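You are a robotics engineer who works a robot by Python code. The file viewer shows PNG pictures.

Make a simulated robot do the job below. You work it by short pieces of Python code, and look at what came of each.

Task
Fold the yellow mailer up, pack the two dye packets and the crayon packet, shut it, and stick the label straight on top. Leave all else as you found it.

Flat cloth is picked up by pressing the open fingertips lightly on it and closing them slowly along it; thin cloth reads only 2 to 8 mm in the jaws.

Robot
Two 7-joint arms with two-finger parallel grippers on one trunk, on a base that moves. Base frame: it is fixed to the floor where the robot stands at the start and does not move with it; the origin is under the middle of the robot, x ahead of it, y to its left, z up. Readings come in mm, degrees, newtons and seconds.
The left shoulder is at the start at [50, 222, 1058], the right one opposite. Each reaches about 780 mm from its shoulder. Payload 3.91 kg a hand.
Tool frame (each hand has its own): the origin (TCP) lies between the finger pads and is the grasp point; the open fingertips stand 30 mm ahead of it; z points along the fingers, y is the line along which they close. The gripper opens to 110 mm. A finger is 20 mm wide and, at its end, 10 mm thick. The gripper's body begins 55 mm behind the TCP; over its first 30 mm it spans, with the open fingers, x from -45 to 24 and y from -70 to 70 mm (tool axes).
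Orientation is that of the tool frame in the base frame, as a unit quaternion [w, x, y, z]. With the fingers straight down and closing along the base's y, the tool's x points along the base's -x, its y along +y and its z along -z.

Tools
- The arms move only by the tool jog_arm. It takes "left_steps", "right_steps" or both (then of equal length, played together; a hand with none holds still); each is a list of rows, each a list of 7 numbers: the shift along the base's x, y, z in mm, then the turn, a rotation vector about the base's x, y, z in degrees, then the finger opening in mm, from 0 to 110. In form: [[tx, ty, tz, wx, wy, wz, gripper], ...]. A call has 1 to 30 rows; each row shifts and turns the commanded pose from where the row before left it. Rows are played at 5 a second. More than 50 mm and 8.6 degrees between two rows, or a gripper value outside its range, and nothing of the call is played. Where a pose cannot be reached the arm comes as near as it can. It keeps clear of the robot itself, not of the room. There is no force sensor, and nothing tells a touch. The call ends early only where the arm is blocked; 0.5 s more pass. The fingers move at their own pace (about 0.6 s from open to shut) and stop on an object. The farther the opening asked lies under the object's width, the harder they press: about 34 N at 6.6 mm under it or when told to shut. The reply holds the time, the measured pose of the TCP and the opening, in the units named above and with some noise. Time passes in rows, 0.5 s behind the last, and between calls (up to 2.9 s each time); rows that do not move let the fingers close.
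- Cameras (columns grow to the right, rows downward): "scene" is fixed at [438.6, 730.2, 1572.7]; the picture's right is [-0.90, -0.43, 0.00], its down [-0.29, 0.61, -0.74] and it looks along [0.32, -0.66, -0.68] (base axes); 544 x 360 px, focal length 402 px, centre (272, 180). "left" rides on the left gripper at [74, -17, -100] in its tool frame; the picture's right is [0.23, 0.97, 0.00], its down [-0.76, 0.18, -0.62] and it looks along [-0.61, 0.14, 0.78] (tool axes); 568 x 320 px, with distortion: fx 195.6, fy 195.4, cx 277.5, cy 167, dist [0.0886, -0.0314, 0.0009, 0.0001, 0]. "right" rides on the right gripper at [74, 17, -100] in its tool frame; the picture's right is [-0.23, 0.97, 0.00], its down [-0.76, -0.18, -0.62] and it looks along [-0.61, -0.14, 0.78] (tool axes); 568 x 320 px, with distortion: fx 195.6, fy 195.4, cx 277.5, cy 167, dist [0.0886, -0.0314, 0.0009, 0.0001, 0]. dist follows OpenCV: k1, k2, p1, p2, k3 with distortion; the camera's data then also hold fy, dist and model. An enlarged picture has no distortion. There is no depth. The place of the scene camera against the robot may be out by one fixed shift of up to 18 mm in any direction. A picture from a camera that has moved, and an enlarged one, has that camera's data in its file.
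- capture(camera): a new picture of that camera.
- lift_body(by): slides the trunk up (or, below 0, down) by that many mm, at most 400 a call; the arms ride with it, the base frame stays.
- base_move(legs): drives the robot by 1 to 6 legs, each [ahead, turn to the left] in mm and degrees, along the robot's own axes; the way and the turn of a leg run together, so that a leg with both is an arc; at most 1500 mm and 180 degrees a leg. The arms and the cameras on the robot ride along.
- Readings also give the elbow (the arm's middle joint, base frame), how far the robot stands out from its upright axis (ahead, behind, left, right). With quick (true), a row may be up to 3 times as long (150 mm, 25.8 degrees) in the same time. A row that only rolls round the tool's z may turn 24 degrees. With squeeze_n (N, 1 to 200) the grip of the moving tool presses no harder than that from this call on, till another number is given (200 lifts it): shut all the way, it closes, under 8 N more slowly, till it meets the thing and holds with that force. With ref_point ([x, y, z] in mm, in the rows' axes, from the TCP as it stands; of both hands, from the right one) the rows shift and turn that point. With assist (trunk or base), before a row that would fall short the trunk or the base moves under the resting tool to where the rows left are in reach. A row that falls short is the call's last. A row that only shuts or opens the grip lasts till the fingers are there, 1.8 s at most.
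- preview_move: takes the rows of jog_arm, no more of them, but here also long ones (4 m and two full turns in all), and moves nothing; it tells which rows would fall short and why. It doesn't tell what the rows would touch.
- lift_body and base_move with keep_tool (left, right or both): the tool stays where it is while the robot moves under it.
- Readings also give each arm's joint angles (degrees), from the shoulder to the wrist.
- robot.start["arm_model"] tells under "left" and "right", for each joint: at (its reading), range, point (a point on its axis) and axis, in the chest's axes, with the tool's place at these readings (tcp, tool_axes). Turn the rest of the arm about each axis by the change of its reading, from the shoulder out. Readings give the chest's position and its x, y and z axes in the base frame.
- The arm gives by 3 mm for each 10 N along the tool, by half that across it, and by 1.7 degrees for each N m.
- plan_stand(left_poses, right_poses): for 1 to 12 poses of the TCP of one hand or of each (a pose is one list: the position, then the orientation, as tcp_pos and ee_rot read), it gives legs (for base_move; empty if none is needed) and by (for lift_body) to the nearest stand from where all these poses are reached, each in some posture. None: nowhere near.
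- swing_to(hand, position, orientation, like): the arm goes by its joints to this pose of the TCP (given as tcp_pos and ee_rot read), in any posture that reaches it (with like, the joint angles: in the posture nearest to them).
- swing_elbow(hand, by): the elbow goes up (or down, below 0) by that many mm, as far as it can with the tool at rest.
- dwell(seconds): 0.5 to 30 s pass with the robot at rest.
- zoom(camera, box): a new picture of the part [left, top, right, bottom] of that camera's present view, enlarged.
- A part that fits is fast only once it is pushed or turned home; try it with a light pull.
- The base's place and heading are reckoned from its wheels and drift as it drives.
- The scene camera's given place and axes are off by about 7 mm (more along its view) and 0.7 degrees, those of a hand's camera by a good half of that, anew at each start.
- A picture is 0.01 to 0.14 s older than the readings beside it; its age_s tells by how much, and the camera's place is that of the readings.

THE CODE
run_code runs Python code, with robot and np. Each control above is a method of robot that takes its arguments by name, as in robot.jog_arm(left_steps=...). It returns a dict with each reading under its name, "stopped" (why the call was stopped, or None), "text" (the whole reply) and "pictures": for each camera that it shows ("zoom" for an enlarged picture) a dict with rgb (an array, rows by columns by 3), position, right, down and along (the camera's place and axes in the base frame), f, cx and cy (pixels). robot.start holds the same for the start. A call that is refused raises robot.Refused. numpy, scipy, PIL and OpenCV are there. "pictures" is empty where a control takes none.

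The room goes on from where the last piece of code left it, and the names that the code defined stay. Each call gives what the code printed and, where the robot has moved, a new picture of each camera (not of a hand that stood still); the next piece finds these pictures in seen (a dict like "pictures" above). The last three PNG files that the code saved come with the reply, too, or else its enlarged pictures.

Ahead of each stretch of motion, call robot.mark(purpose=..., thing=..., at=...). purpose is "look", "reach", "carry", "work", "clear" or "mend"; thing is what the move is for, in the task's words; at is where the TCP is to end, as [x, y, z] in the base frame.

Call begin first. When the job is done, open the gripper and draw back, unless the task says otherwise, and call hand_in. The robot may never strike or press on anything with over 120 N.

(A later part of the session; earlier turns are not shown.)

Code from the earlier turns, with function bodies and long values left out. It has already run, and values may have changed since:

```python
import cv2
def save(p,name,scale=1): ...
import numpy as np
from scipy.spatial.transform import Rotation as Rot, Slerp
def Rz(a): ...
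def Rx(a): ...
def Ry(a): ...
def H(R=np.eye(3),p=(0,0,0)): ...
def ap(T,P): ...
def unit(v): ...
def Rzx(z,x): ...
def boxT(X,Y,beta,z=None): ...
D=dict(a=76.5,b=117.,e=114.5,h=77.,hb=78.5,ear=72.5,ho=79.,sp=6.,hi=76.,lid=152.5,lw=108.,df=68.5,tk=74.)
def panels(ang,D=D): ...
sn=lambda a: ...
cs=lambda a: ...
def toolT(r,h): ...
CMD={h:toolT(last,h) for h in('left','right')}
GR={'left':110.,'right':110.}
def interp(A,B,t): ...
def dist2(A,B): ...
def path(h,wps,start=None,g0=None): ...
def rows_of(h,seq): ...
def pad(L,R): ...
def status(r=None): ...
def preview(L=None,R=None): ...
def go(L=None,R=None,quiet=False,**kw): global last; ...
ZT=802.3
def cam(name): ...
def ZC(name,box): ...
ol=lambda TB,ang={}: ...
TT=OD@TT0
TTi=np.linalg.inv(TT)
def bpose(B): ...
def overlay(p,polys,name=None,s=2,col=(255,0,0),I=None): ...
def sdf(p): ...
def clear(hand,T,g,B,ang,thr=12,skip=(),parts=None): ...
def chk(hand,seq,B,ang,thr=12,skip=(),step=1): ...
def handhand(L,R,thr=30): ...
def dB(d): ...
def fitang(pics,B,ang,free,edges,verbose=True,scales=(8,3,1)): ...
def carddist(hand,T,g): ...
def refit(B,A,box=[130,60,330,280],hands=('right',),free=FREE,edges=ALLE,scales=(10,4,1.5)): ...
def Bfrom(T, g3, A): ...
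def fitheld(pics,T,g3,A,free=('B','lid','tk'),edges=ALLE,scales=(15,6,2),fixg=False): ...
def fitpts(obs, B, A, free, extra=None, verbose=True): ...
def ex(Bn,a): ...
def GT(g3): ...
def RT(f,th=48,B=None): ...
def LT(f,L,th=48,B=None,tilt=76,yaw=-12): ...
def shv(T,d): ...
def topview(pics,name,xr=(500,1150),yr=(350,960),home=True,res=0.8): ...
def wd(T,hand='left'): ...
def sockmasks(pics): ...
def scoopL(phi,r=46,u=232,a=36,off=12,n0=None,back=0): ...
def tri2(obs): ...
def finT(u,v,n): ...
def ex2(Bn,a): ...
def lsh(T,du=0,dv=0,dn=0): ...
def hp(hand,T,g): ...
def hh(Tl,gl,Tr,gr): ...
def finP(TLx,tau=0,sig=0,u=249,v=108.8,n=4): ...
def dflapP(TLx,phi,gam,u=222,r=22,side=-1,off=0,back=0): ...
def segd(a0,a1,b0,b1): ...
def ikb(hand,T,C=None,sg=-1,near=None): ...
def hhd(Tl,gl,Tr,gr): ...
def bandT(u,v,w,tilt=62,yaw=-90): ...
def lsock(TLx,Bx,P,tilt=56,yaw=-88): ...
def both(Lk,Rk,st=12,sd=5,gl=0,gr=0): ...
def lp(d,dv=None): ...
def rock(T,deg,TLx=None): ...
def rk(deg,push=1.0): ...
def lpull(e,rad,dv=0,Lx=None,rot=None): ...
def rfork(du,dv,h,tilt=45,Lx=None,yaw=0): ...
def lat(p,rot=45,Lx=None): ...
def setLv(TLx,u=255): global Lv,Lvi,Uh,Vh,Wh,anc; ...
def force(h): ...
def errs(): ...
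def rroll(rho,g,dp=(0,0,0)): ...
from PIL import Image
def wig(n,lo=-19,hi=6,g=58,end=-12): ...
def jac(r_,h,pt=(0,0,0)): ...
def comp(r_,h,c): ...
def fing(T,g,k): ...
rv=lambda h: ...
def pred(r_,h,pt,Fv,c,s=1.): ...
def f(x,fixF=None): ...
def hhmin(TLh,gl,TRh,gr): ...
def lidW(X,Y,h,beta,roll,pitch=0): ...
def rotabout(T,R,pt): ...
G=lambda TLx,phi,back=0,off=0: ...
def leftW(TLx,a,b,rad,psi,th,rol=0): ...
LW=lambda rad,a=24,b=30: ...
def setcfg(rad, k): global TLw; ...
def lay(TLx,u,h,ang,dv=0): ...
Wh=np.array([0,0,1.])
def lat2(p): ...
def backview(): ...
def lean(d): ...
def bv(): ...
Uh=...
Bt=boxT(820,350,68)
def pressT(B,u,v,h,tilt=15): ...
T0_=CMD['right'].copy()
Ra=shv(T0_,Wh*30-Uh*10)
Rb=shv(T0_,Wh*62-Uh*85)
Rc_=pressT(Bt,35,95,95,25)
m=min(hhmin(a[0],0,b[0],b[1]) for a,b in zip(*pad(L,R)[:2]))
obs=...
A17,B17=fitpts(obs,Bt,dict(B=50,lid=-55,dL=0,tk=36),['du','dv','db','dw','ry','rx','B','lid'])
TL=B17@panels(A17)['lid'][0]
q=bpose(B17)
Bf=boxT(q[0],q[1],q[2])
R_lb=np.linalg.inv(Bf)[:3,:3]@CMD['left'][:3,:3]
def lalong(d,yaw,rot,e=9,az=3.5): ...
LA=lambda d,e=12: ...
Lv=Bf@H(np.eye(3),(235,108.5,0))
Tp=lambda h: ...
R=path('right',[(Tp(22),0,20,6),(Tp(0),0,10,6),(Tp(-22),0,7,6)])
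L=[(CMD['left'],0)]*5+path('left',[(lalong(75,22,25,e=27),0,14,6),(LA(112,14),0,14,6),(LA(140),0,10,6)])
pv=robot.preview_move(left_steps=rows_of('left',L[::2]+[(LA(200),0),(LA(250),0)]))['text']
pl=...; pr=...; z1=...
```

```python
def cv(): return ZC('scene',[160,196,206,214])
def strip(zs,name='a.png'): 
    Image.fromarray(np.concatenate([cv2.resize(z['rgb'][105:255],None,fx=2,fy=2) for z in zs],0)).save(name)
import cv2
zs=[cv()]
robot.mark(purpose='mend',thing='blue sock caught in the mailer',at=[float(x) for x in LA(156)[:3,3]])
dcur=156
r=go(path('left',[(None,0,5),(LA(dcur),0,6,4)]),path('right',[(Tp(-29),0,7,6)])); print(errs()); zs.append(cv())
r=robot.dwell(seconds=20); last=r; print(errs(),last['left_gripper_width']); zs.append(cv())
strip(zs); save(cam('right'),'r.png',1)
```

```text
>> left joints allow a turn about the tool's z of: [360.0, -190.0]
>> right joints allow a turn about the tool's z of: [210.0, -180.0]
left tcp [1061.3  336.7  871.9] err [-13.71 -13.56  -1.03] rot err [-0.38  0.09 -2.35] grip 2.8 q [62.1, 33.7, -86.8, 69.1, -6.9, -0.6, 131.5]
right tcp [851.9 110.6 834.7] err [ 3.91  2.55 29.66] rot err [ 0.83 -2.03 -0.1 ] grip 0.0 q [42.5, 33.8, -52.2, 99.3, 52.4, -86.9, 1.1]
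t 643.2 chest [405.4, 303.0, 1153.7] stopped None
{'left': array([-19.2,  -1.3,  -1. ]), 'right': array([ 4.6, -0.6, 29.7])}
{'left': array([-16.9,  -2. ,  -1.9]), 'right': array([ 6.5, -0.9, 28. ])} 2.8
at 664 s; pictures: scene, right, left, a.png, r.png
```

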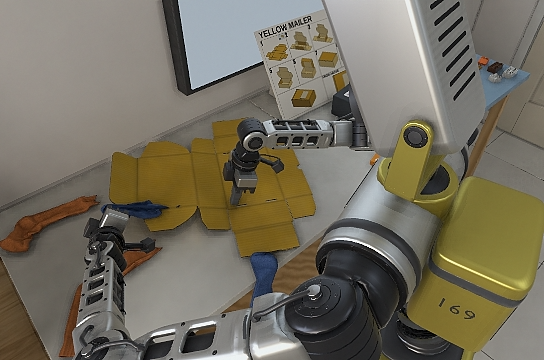

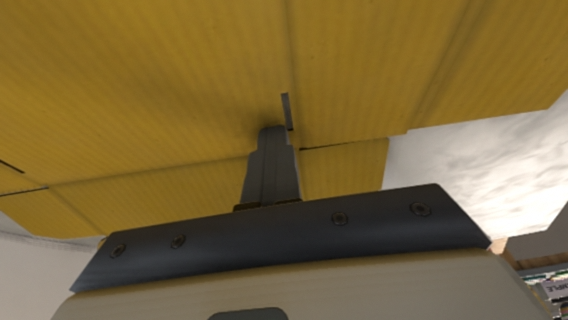

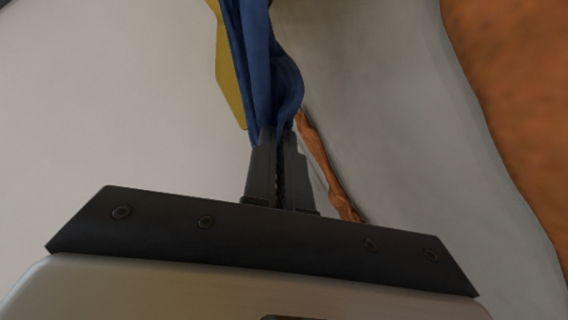

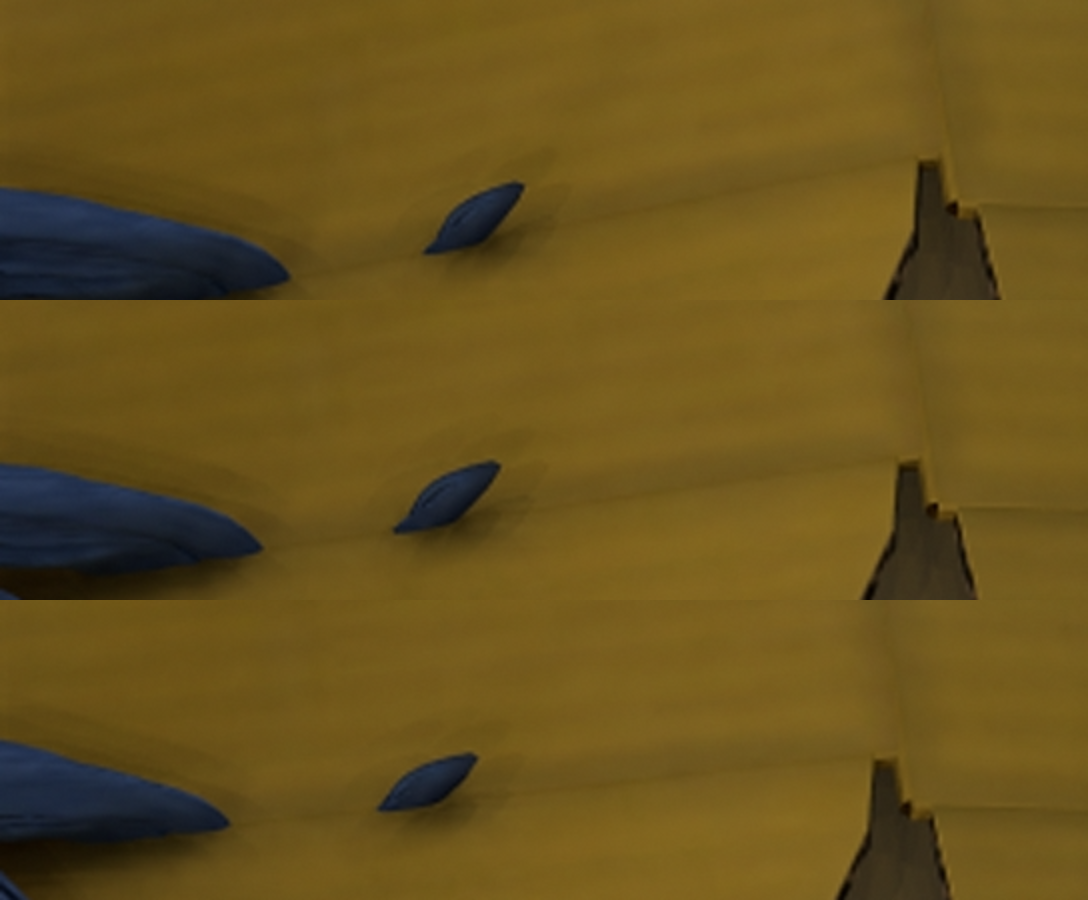

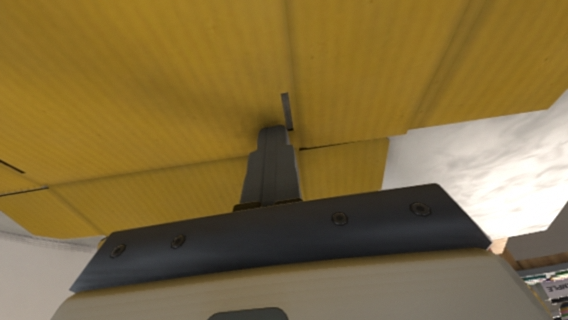

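```python
def cfgF(X,Y,h,beta): return TT@H(Rz(beta),(X,Y,ZT+h))
def nutR(F,phi,th,a=42,du=-3,tilt=40,extra=0):
    R=Rx(-th)@Rzx(np.array([sn(tilt),0,-cs(tilt)]),np.array([-cs(tilt),0,-sn(tilt)]))
    p=Rx(-th)@np.array([du,0,-a*sn(phi/2)+1+extra])
    return F@H(R,p-R@np.array([10,0,30.])), max(0,2*a*cs(phi/2)-4)
R_lv=R_lb.copy()   # left orientation for an upward pull, in box axes
def nutL(F,th,rad,lean=20,k=0.55,yaw=0):
    p=Rx(-th)@np.array([sn(lean),0,cs(lean)])*rad
    R=Rz(yaw)@Rx(-th*k)@R_lv
    return F@H(R,p-R@np.array([0,0,15.]))
Fn=cfgF(800,590,100,63)
for phi,th in((0,-8),(60,15),(100,32),(140,50),(175,65)):
    TR,g=nutR(Fn,phi,th)
    for k,yaw in((0.5,0),(0.5,-15),(0.2,0)):
        TLf=nutL(Fn,th,165,k=k,yaw=yaw)
        print(phi,th,k,yaw,'g',round(g),'wd',round(wd(TR,'right')),round(wd(TLf,'left')),'hh',round(hhmin(TLf,0,TR,g)),clear('right',TR,g,Bf,{},15,skip=tuple(panels({}).keys())),clear('left',TLf,0,Bf,{},15,skip=tuple(panels({}).keys())),'pull',(TLf[:3,:3].T@unit(Fn[:3,3]-TLf[:3,3])).round(1))
```

```text
0 -8 0.5 0 g 80 wd 458 526 hh 72 [] [] pull [ 0.5 -0.4  0.7]
0 -8 0.5 -15 g 80 wd 458 563 hh 72 [] [] pull [ 0.5 -0.4  0.8]
0 -8 0.2 0 g 80 wd 458 521 hh 72 [] [] pull [ 0.6 -0.4  0.7]
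60 15 0.5 0 g 69 wd 432 458 hh 84 [] [] pull [ 0.4 -0.3  0.8]
60 15 0.5 -15 g 69 wd 432 500 hh 85 [] [] pull [ 0.4 -0.2  0.9]
60 15 0.2 0 g 69 wd 432 465 hh 85 [] [] pull [ 0.4 -0.3  0.9]
100 32 0.5 0 g 50 wd 426 419 hh 92 [] [] pull [ 0.4 -0.2  0.9]
100 32 0.5 -15 g 50 wd 426 466 hh 92 [] [] pull [ 0.4 -0.1  0.9]
100 32 0.2 0 g 50 wd 426 429 hh 92 [] [] pull [ 0.3 -0.1  1. ]
140 50 0.5 0 g 25 wd 429 397 hh 97 [] [] pull [ 0.3 -0.1  1. ]
140 50 0.5 -15 g 25 wd 429 447 hh 97 [] [] pull [0.3 0.  0.9]
140 50 0.2 0 g 25 wd 429 403 hh 95 [] [] pull [ 0.1 -0.   1. ]
175 65 0.5 0 g 0 wd 438 399 hh 98 [] [] pull [ 0.2 -0.1  1. ]
175 65 0.5 -15 g 0 wd 438 448 hh 99 [] [] pull [0.3 0.1 1. ]
175 65 0.2 0 g 0 wd 438 394 hh 97 [] [] pull [-0.1  0.1  1. ]
at 664 s; pictures: none, as the robot has not moved
```

```python
import inspect
p=cam('scene'); save(p,'s.png',2)
p=cam('left'); save(p,'l.png',2)
p=cam('right'); save(p,'r.png',2)
```

```text
at 665 s; pictures: s.png, l.png, r.png
```

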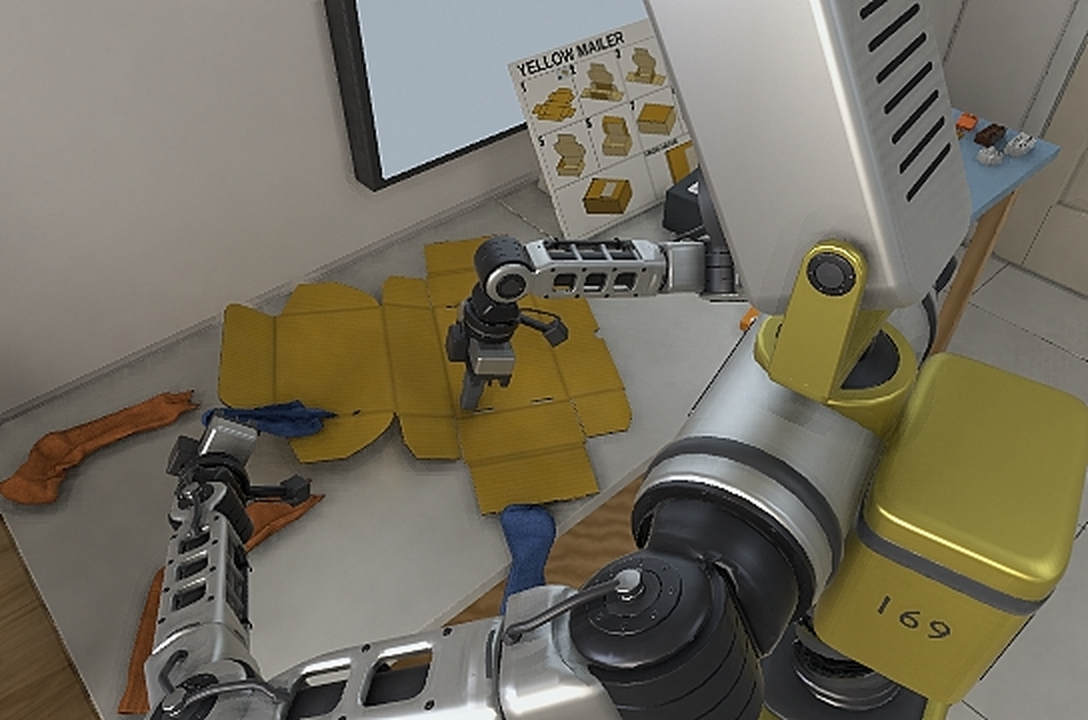

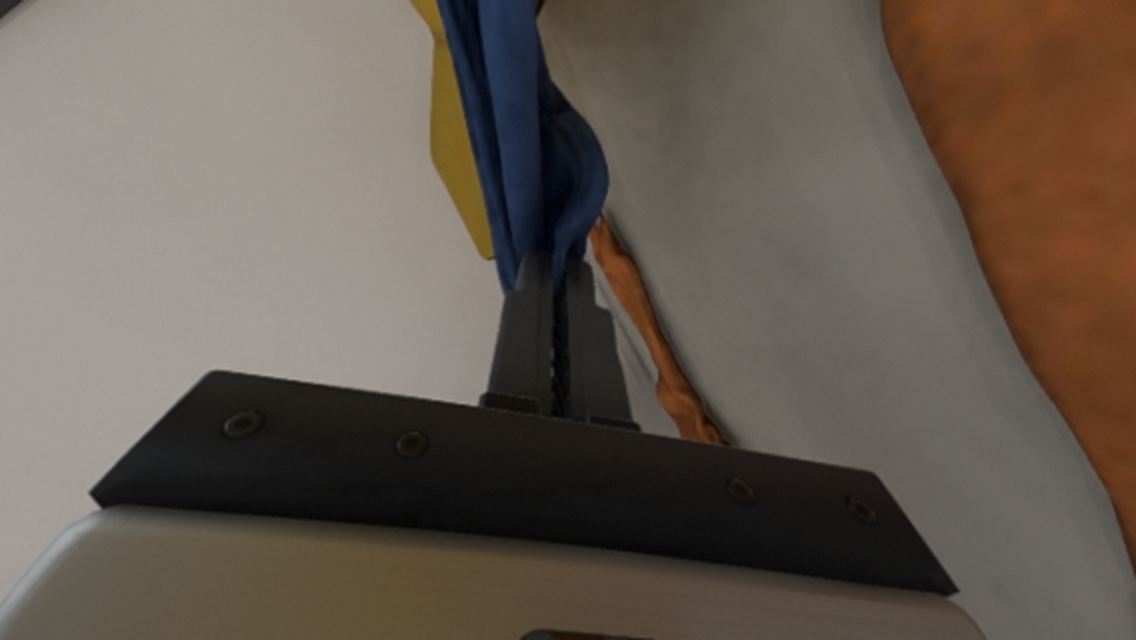

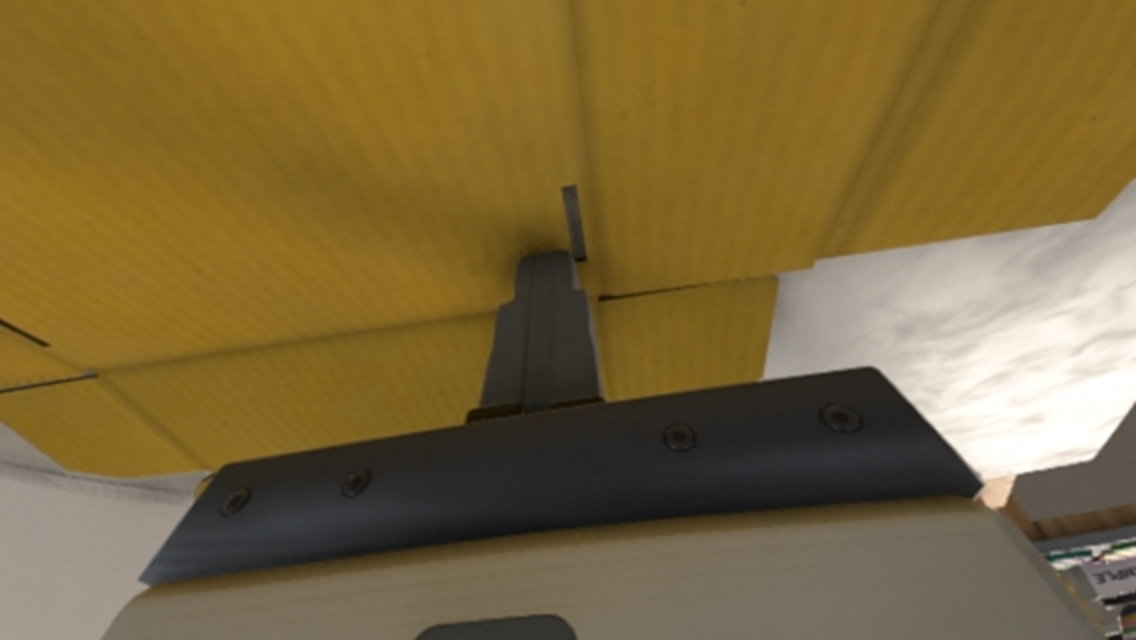

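```python
np.set_printoptions(precision=1,suppress=True,linewidth=150)
Fn=cfgF(800,590,100,63)
print('R_lv',np.round(R_lv,2).tolist());print('R_lb',np.round(R_lb,2).tolist())
anc=ap(Bf,np.array([235,108.5,0.]))
def bandinfo(T,a):
    q=np.linalg.inv(T)@np.r_[a,1]; v=q[:3]-np.array([0,0,15.]); return np.linalg.norm(v).round(0),np.round(v/np.linalg.norm(v),2).tolist()
print('now meas',bandinfo(toolT(last,'left'),anc),'cmd',bandinfo(CMD['left'],anc))
for th,k in[(0,.55),(15,.55),(32,.55),(50,.55),(65,.55),(32,.8),(50,.8),(65,.8),(65,1)]:
    T=nutL(Fn,th,165,k=k); print(th,k,bandinfo(T,Fn[:3,3]),ap(TTi,T[:3,3]),wd(T,'left'))
status()
print(D)
print(A17)
```

```text
R_lv [[0.44, 0.83, -0.35], [0.51, -0.55, -0.66], [-0.74, 0.11, -0.66]]
R_lb [[0.44, 0.83, -0.35], [0.51, -0.55, -0.66], [-0.74, 0.11, -0.66]]
now meas (np.float64(146.0), [0.97, -0.22, 0.12]) cmd (np.float64(163.0), [0.96, -0.25, 0.08])
0 0.55 (np.float64(165.0), [0.55, -0.39, 0.74]) [ 819.2  649.5 1067.3] 501.1566392926129
15 0.55 (np.float64(165.0), [0.49, -0.32, 0.81]) [ 782.2  668.3 1060.5] 456.3617046649944
32 0.55 (np.float64(165.0), [0.41, -0.25, 0.88]) [ 743.7  688.  1040.2] 417.3114903192438
50 0.55 (np.float64(165.0), [0.31, -0.18, 0.93]) [ 710.3  705.  1006.2] 397.51686341645444
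65 0.55 (np.float64(165.0), [0.23, -0.12, 0.97]) [690.5 715.1 970.1] 402.1936820068283
32 0.8 (np.float64(165.0), [0.49, -0.33, 0.81]) [ 743.   688.3 1038.4] 413.2322794469956
50 0.8 (np.float64(165.0), [0.46, -0.29, 0.84]) [ 709.7  705.3 1003.2] 404.9658742913043
65 0.8 (np.float64(165.0), [0.42, -0.27, 0.87]) [690.4 715.1 966.1] 425.7393771117821
65 1 (np.float64(165.0), [0.55, -0.39, 0.74]) [691.1 714.8 963. ] 452.5577167265801
left tcp [1063.5  337.7  871. ] err [-11.5 -12.6  -1.9] rot err [-0.2  0.1 -2.1] grip 2.8 q [62.2, 33.7, -86.8, 69.0, -6.9, -0.7, 131.6]
right tcp [853.5 111.6 833. ] err [ 5.5  3.6 28. ] rot err [ 1.1 -2.5  0.1] grip 0.0 q [42.4, 33.8, -52.1, 99.3, 52.2, -86.4, 0.9]
t 663.4 chest [405.8, 303.1, 1153.7] stopped None
{'a': 77.0, 'b': 117.5, 'e': 115.0, 'h': 77.5, 'hb': 78.5, 'ear': 72.5, 'ho': 79.5, 'sp': 6.0, 'hi': 77.0, 'lid': 149.5, 'lw': 108.5, 'df': 68.5, 'tk': 70.0}
{'B': 29.9, 'lid': -31.9, 'dL': 0, 'tk': 36}
at 665 s; pictures: none, as the robot has not moved
```

```python
F0=Bf@H(np.eye(3),(235,108.5,20))
Tst,g0_=nutR(Fn,0,-8); Tst=Fn@H(np.eye(3),(-35,0,45))@np.linalg.inv(Fn)@Tst
Lk=[(LA(104),0,25),(interp(lalong(95,45,55,e=25),nutL(F0,0,110),0.5),0,30,8),(nutL(F0,0,125),0,30,8)]
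L=path('left',Lk)
R=[(CMD['right'],0)]*2+path('right',[(Tp(10),0,20),(Tp(70),20,35),(Tst,g0_,35,8)])
L,R,n=pad(L,R)
L2=path('left',[(nutL(Fn,0,150),0,16)],start=L[-1][0],g0=0)
L=L+L2; L,R,n=pad(L,R)
print(n,[round(float(hhmin(l[0],3,r[0],r[1]))) for l,r in zip(L,R)])
print([bandinfo(l[0],F0[:3,3])[0] for l in L])
for l in L[::2]: print(clear('left',l[0],3,Bf,A17,thr=15),end=' ')
preview(L,R)
```

```text
22 [178, 162, 147, 155, 165, 162, 141, 122, 88, 60, 32, 34, 37, 39, 41, 51, 49, 48, 50, 56, 65, 74]
[np.float64(138.0), np.float64(121.0), np.float64(104.0), np.float64(101.0), np.float64(100.0), np.float64(100.0), np.float64(102.0), np.float64(105.0), np.float64(110.0), np.float64(112.0), np.float64(114.0), np.float64(117.0), np.float64(120.0), np.float64(122.0), np.float64(125.0), np.float64(139.0), np.float64(153.0), np.float64(167.0), np.float64(182.0), np.float64(196.0), np.float64(210.0), np.float64(225.0)]
[('f-', 'tk', 12)] [('f+', 'tk', 9), ('f-', 'tk', 0), ('body', 'table', 13)] [('f+', 'tk', 4)] [] [] [] [] [] [] [] [] preview 22 rows: every row is in reach
at 665 s; pictures: scene
```

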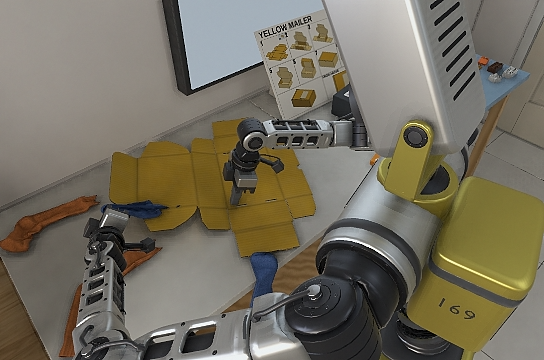

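```python
Lk=[(lalong(105,45,55,e=22),0,25),(nutL(F0,0,122),0,30,8),(nutL(Fn,0,150),0,17)]
L=path('left',Lk)
R=[(CMD['right'],0)]*2+path('right',[(Tp(10),0,20),(Tp(90),20,22),(Tst,g0_,16,5)])
L,R,n=pad(L,R)
print(n,[round(float(hhmin(l[0],3,r[0],r[1]))) for l,r in zip(L,R)])
print([float(bandinfo(l[0],F0[:3,3])[0]) for l in L])
for l in L[:8]: print(clear('left',l[0],3,Bf,A17,thr=15),end=' ')
robot.mark(purpose='mend',thing='sock caught in the mailer',at=L[-1][0][:3,3].tolist())
go(L,R)
p=cam('scene'); save(p,'s.png',2)
p=cam('left'); save(p,'l.png',2)
p=cam('right'); save(p,'r.png',2)
```

```text
21 [175, 156, 134, 142, 155, 157, 156, 159, 150, 139, 123, 106, 92, 80, 69, 58, 47, 49, 56, 64, 74]
[140.0, 126.0, 116.0, 116.0, 115.0, 115.0, 115.0, 115.0, 116.0, 117.0, 118.0, 119.0, 120.0, 122.0, 136.0, 151.0, 166.0, 180.0, 195.0, 210.0, 225.0]
[('f+', 'tk', 12), ('f-', 'tk', 4)] [('f+', 'tk', 5), ('f-', 'tk', 14)] [] [] [] [] [] [] >> left joints allow a turn about the tool's z of: [310.0, -80.0]
>> right joints allow a turn about the tool's z of: [200.0, -190.0]
left tcp [1002.6  287.9 1052.3] err [ 1.7 -0.7  0.1] rot err [-0.3 -0.2 -0.3] grip 3.1 q [109.1, 28.8, -118.5, 73.3, -28.9, 40.5, 116.7]
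right tcp [929.3 208.8 976.6] err [-0.3  0.2  0.2] rot err [-0.  -0.1 -0.2] grip 79.4 q [51.2, 21.1, -41.4, 96.4, 57.4, -79.4, 5.4]
t 669.8 chest [409.0, 301.2, 1151.7] stopped None
at 671 s; pictures: scene, right, left, s.png, l.png, r.png
```

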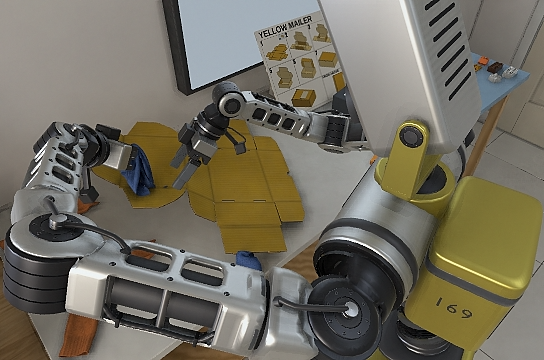

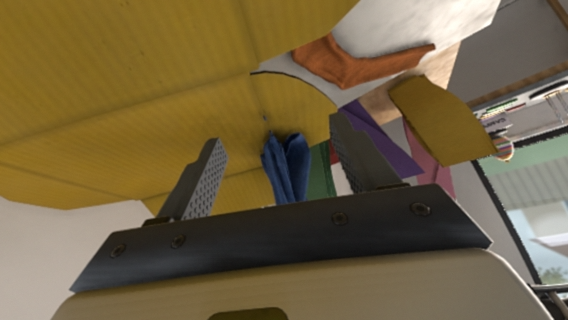

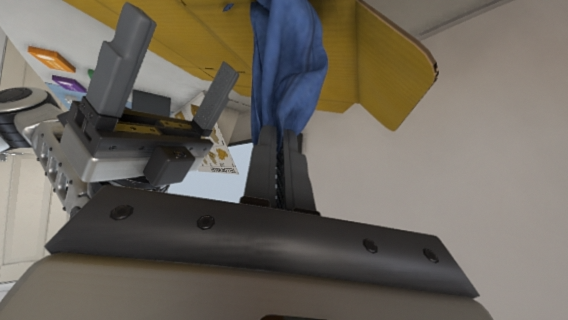

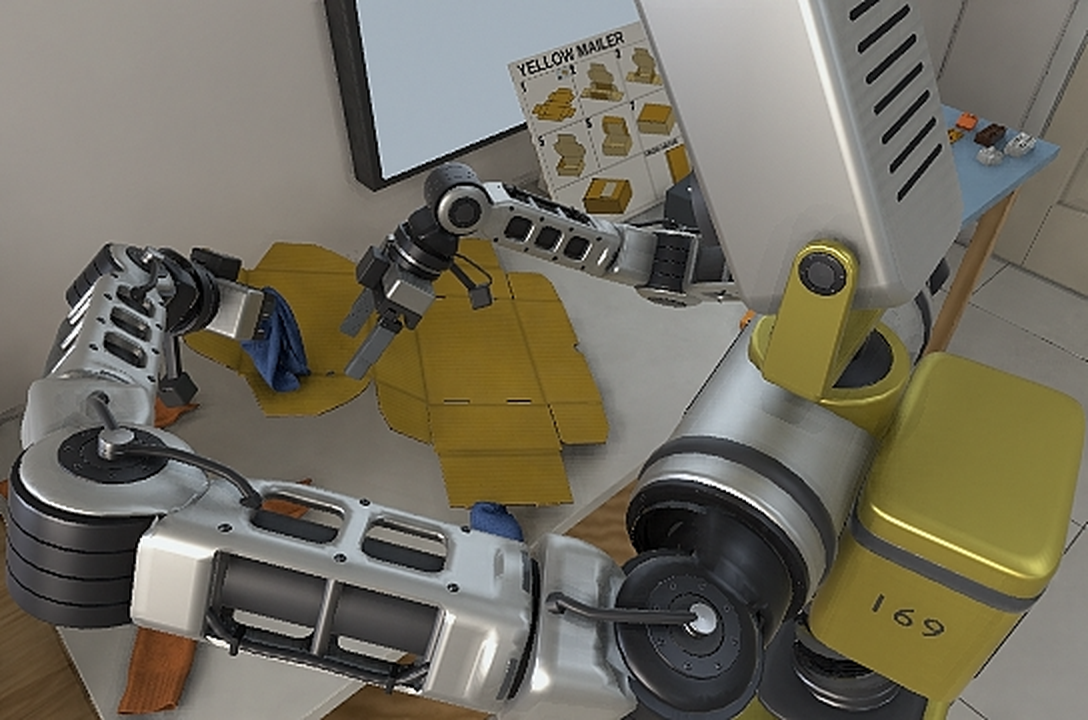

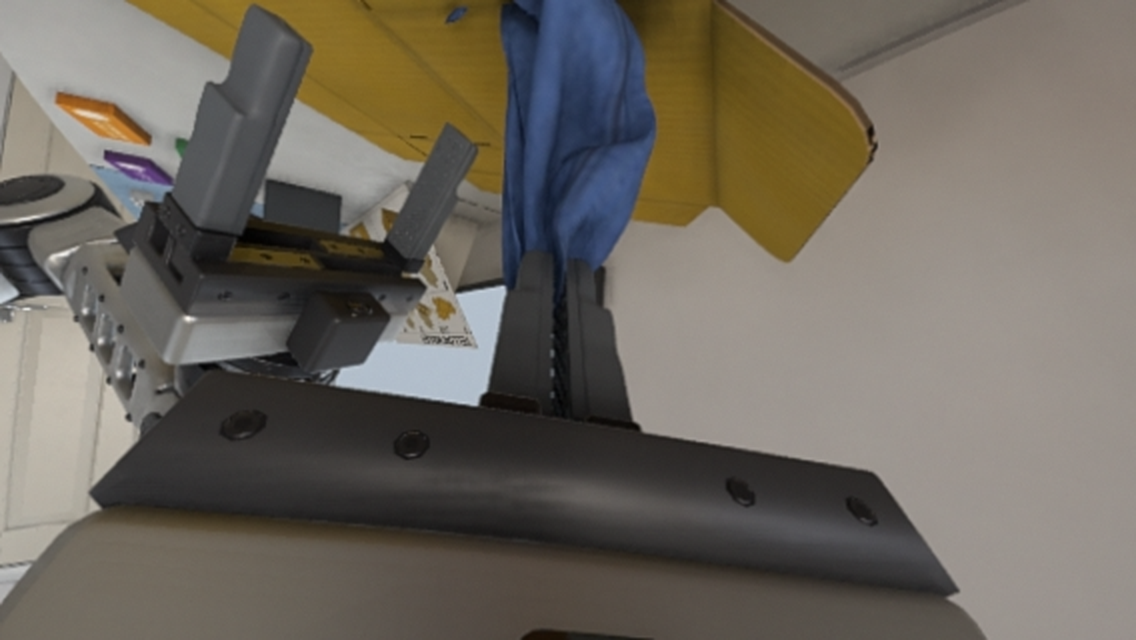

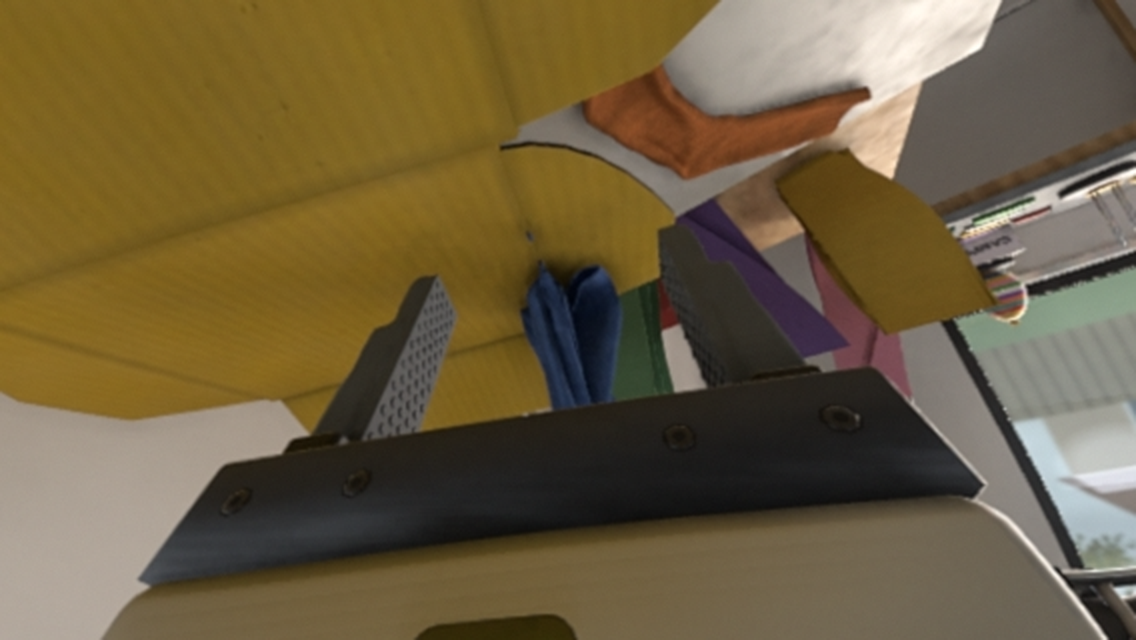

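```python
ps,pl,pr=cam('scene'),cam('left'),cam('right')
obs=[(pr,(501,147),'lid',(156.5,108.5)),(pr,(675,217),'dL',(221.5,177)),(pr,(283,402),'lid',(305,-108.5)),
(ps,(268,414),'dL',(275.5,177)),(ps,(322,413),'dL',(221.5,177)),(ps,(273,243),'dR',(275.5,-177)),(ps,(322,247),'dR',(221.5,-177)),
(ps,(457,400),'base',(40.4,111.5)),(ps,(518,401),'base',(-40.4,111.5)),(ps,(449,505),'iL',(71,280)),(ps,(573,502),'iL',(-71,280)),
(pl,(716,208),'lid',(305,-108.5)),(pl,(685,224),'dR',(275.5,-177)),(pl,(418,137),'base',(40.4,-111.5))]
A18,B18=fitpts(obs,Bf,A17,['du','dv','dw','db','rx','ry','B','lid','dL'])
TL=B18@panels(A18)['lid'][0]
Fa=TL@H(np.eye(3),(235,108.5,0))
print('anchor',ap(TTi,Fa[:3,3]),'rel Fn',np.degrees(Rot.from_matrix((np.linalg.inv(Fn)@Fa)[:3,:3]).as_rotvec()),(np.linalg.inv(Fn)@Fa)[:3,3])
print(bandinfo(toolT(last,'left'),Fa[:3,3]))
overlay(ps,ol(B18,A18),'s.png');overlay(pr,ol(B18,A18),'r.png');overlay(pl,ol(B18,A18),'l.png')
```

```text
{'du': 39.4, 'dv': 26.7, 'dw': 33.6, 'db': -3.0, 'rx': 2.9, 'ry': -12.1, 'B': 32.3, 'lid': -32.2, 'dL': -1.2} res [ -0.   0.   2.  -1. -18.  -1.  -2.  -0.  -4.   1.   5.   1.  -4.  -1.   1.   2.   2.   1.   1.   1.   2.  -1.   1.   0.   1.   1.  61.   1.]
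anchor [815.  609.9 930.6] rel Fn [  2.9 -12.2  -2.8] [24.5 -4.3 28.3]
(np.float64(116.0), [0.61, -0.29, 0.74])
at 671 s; pictures: s.png, r.png, l.png
```

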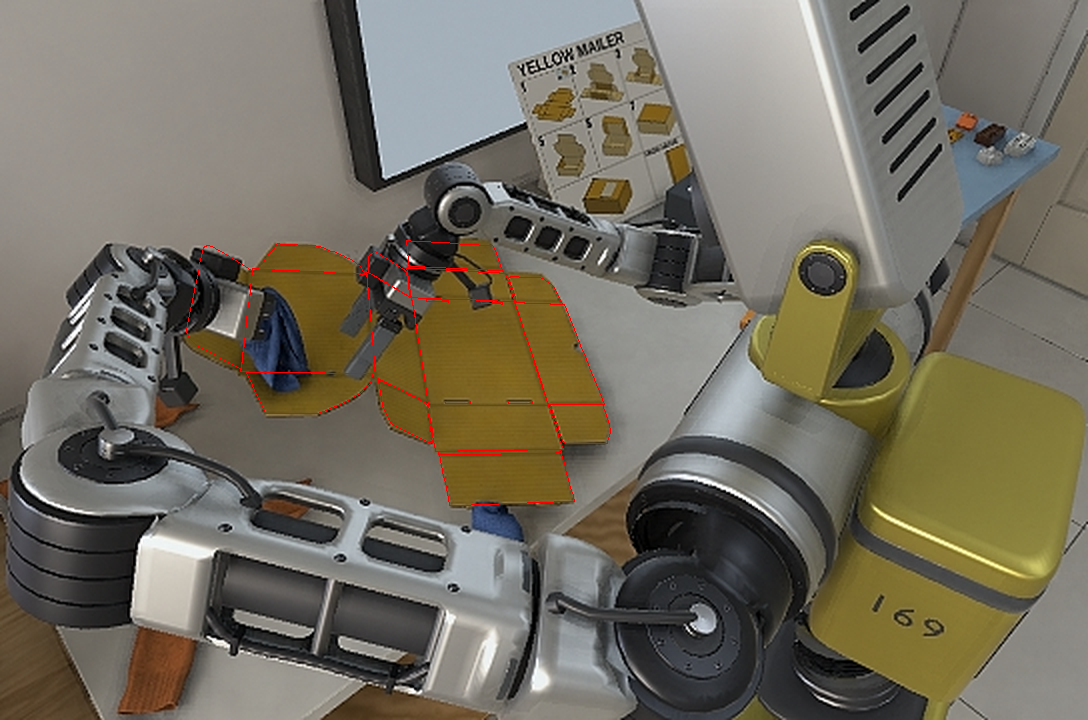

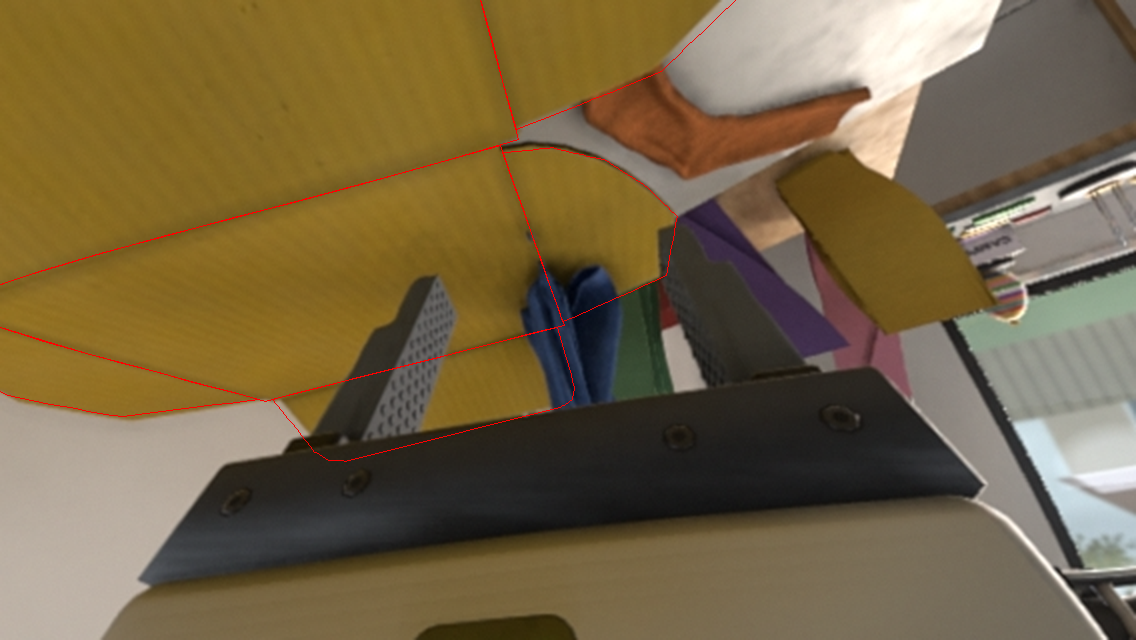

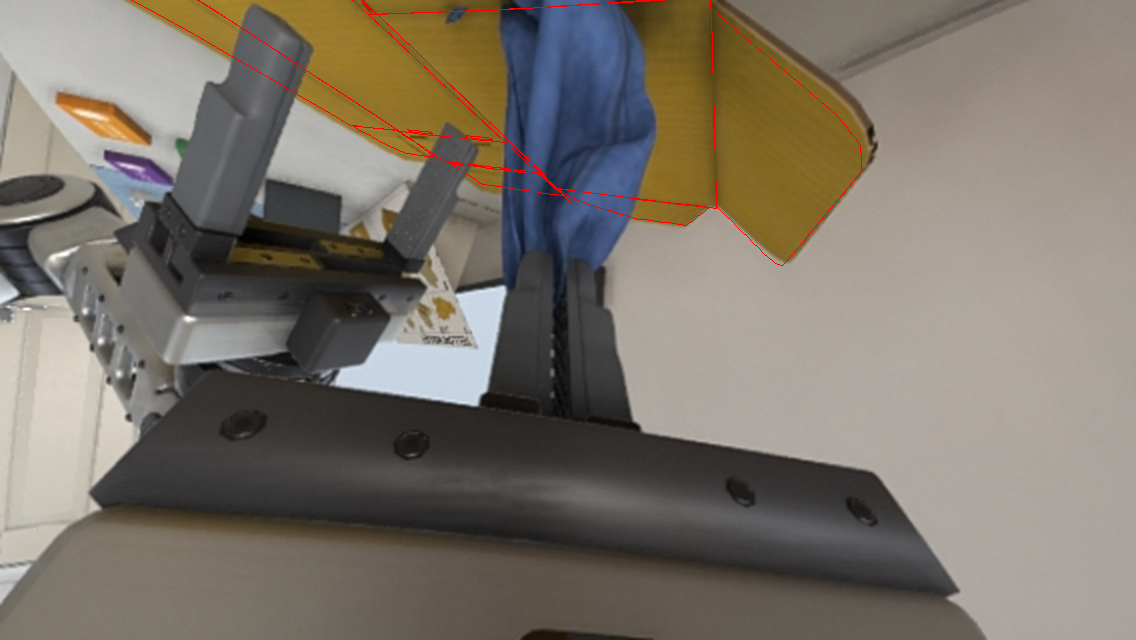

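```python
Fn2=TT@H(Rz(60.5)@Ry(-11),(815,607,ZT+128))
print((np.linalg.inv(Fn2)@Fa).round(2))
KS=[(0,-3),(60,20),(100,38),(140,55),(175,70)]
def blankat(F,phi,th):
    TLx=F@H(Rx(phi/2-th),(0,0,0))@H(np.eye(3),(-235,-108.5,0)); a=dict(A18); a['dL']=-phi
    return TLx@np.linalg.inv(panels(a)['lid'][0]),a
Ls=[];Rs=[]
for phi,th in KS:
    Tr,g=nutR(Fn2,phi,th,tilt=36); Tl=nutL(Fn2,th,160,lean=20,k=0.85)
    Bx,ax=blankat(Fn2,phi,th)
    zmin=min(ap(TTi@Bx@T,P)[:,2].min() for T,P in panels(ax).values())-ZT
    print(phi,th,'g',round(g),'hh',round(hhmin(Tl,3,Tr,g)),'wd',round(wd(Tl,'left')),round(wd(Tr,'right')),'zmin',round(zmin),clear('right',Tr,g,Bx,ax,thr=14),clear('left',Tl,3,Bx,ax,thr=14))
    Ls.append((Tl,0));Rs.append((Tr,g))
preview(Ls,Rs)
```

```text
[[ 1.   0.  -0.   2.5]
 [-0.   1.  -0.1  1.5]
 [ 0.   0.1  1.  -0.2]
 [ 0.   0.   0.   1. ]]
0 -3 g 80 hh 61 wd 503 446 zmin 2 [('f+', 'dL', 1), ('f-', 'lid', 1)] []
60 20 g 69 hh 73 wd 430 430 zmin -34 [('f+', 'dL', 0), ('f-', 'lid', 0)] []
100 38 g 50 hh 79 wd 404 433 zmin -47 [('f+', 'dL', 1), ('f-', 'lid', 1), ('body', 'eBL', 11), ('hous', 'eBL', 2)] []
140 55 g 25 hh 84 wd 413 447 zmin -66 [('f+', 'lid', 12), ('f+', 'dL', 0), ('f-', 'lid', 0), ('f-', 'dL', 12), ('body', 'eBL', 4), ('hous', 'eBL', 1), ('cam', 'B', 14), ('cam', 'eBL', 0), ('cam', 'oL', 13)] []
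175 70 g 0 hh 85 wd 447 464 zmin -82 [('f+', 'lid', 0), ('f+', 'dL', 0), ('f-', 'lid', 0), ('f-', 'dL', 0), ('body', 'eBL', 3), ('hous', 'eBL', 0), ('wrist', 'eBL', 2), ('wrist', 'iL', 2), ('cam', 'base', 8), ('cam', 'B', 3), ('cam', 'eBL', 0), ('cam', 'oL', 8)] []
preview 5 rows: every row is in reach
at 671 s; pictures: scene
```

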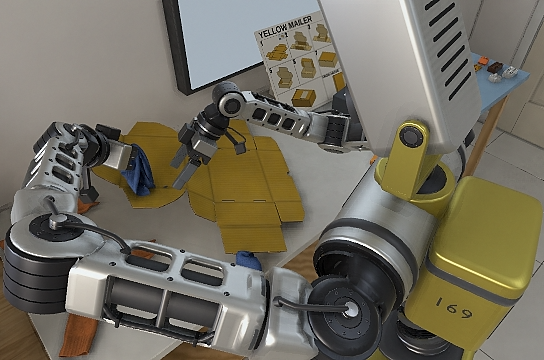

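```python
Fn2=Fn2@H(np.eye(3),(2.5,1.5,0))
KS=[(0,-3,36,0),(30,9,35,4),(60,21,33,8),(100,39,28,15),(140,56,23,22),(160,64,21,25),(175,71,20,28)]
def nutK(k,rad=160,extra=0):
    phi,th,tilt,dz=k; F=H(np.eye(3),(0,0,dz))@Fn2
    Tr,g=nutR(F,phi,th,tilt=tilt,du=-6,extra=extra); return nutL(F,th,rad,lean=20,k=0.85),Tr,g,F
Ls=[];Rs=[]
for k in KS:
    Tl,Tr,g,F=nutK(k); Bx,ax=blankat(F,k[0],k[1])
    print(k,'g',round(g),'hh',round(hhmin(Tl,3,Tr,g)),[c for c in clear('right',Tr,g,Bx,ax,thr=10) if c[0][0]!='f'])
    Ls.append((Tl,0));Rs.append((Tr,g))
Tl0,Tr0,g0,_=nutK(KS[0],rad=118,extra=6)
print('hh0',hhmin(Tl0,3,Tr0,g0),dist2(CMD['left'],Tl0),dist2(CMD['right'],Tr0))
r=robot.preview_move(left_steps=rows_of('left',Ls),right_steps=rows_of('right',Rs));print(r['text'])
```

```text
(0, -3, 36, 0) g 80 hh 63 []
(30, 9, 35, 4) g 77 hh 67 []
(60, 21, 33, 8) g 69 hh 70 []
(100, 39, 28, 15) g 50 hh 65 []
(140, 56, 23, 22) g 25 hh 55 [('cam', 'eBL', 1)]
(160, 64, 21, 25) g 11 hh 49 [('cam', 'eBL', 0)]
(175, 71, 20, 28) g 0 hh 46 [('cam', 'eBL', 0)]
hh0 32.7849429018678 (np.float64(16.237028776912982), np.float64(11.510359362528439)) (np.float64(53.361815021008866), np.float64(9.000827981141846))
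every row is in reach
at 671 s; pictures: scene
```

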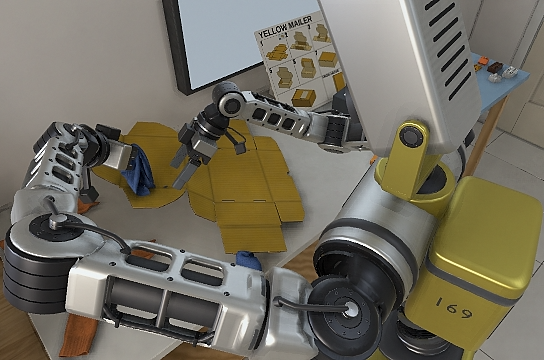

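```python
Tl0,Tr0,g0,_=nutK(KS[0],rad=120,extra=3)
def seq(ks,st=10,sd=4,**kw):
    L=[];R=[];a,b,g=kw.get('a',CMD['left']),kw.get('b',CMD['right']),kw.get('g',GR['right'])
    for Tl,Tr,g1 in ks:
        n=max(1,*[int(np.ceil(max(d/st,an/sd))) for d,an in(dist2(a,Tl),dist2(b,Tr))],int(np.ceil(abs(g1-g)/8)))
        for k in range(1,n+1): L.append((interp(a,Tl,k/n),0)); R.append((interp(b,Tr,k/n),g+(g1-g)*k/n))
        a,b,g=Tl,Tr,g1
    return L,R
L,R=seq([(Tl0,Tr0,g0),nutK(KS[0],rad=150)[:3],nutK(KS[1],rad=158)[:3],nutK(KS[2],rad=158)[:3]],st=14,sd=4.5)
print(len(L))
robot.mark(purpose='mend',thing='sock caught in the mailer',at=R[-1][0][:3,3].tolist())
go(L,R)
def shots():
    global ps,pl,pr
    ps,pl,pr=cam('scene'),cam('left'),cam('right'); save(ps,'s.png',2);save(pl,'l.png',2);save(pr,'r.png',2)
shots()
```

```text
13
>> left joints allow a turn about the tool's z of: [300.0, -110.0]
>> right joints allow a turn about the tool's z of: [140.0, -260.0]
left tcp [ 967.9  326.9 1094. ] err [-1.4 -0.5  2.5] rot err [-0.1 -0.3 -0.3] grip 3.1 q [111.8, 45.6, -114.5, 93.9, -35.4, 26.4, 104.3]
right tcp [970.4 250.8 947.7] err [-0.8  0.5  2.8] rot err [ 0.6 -0.1  0.1] grip 69.4 q [51.9, 12.6, -56.0, 93.5, 21.0, -73.0, 11.5]
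t 673.9 chest [409.0, 301.1, 1151.7] stopped None
at 674 s; pictures: scene, right, left, s.png, l.png, r.png
```

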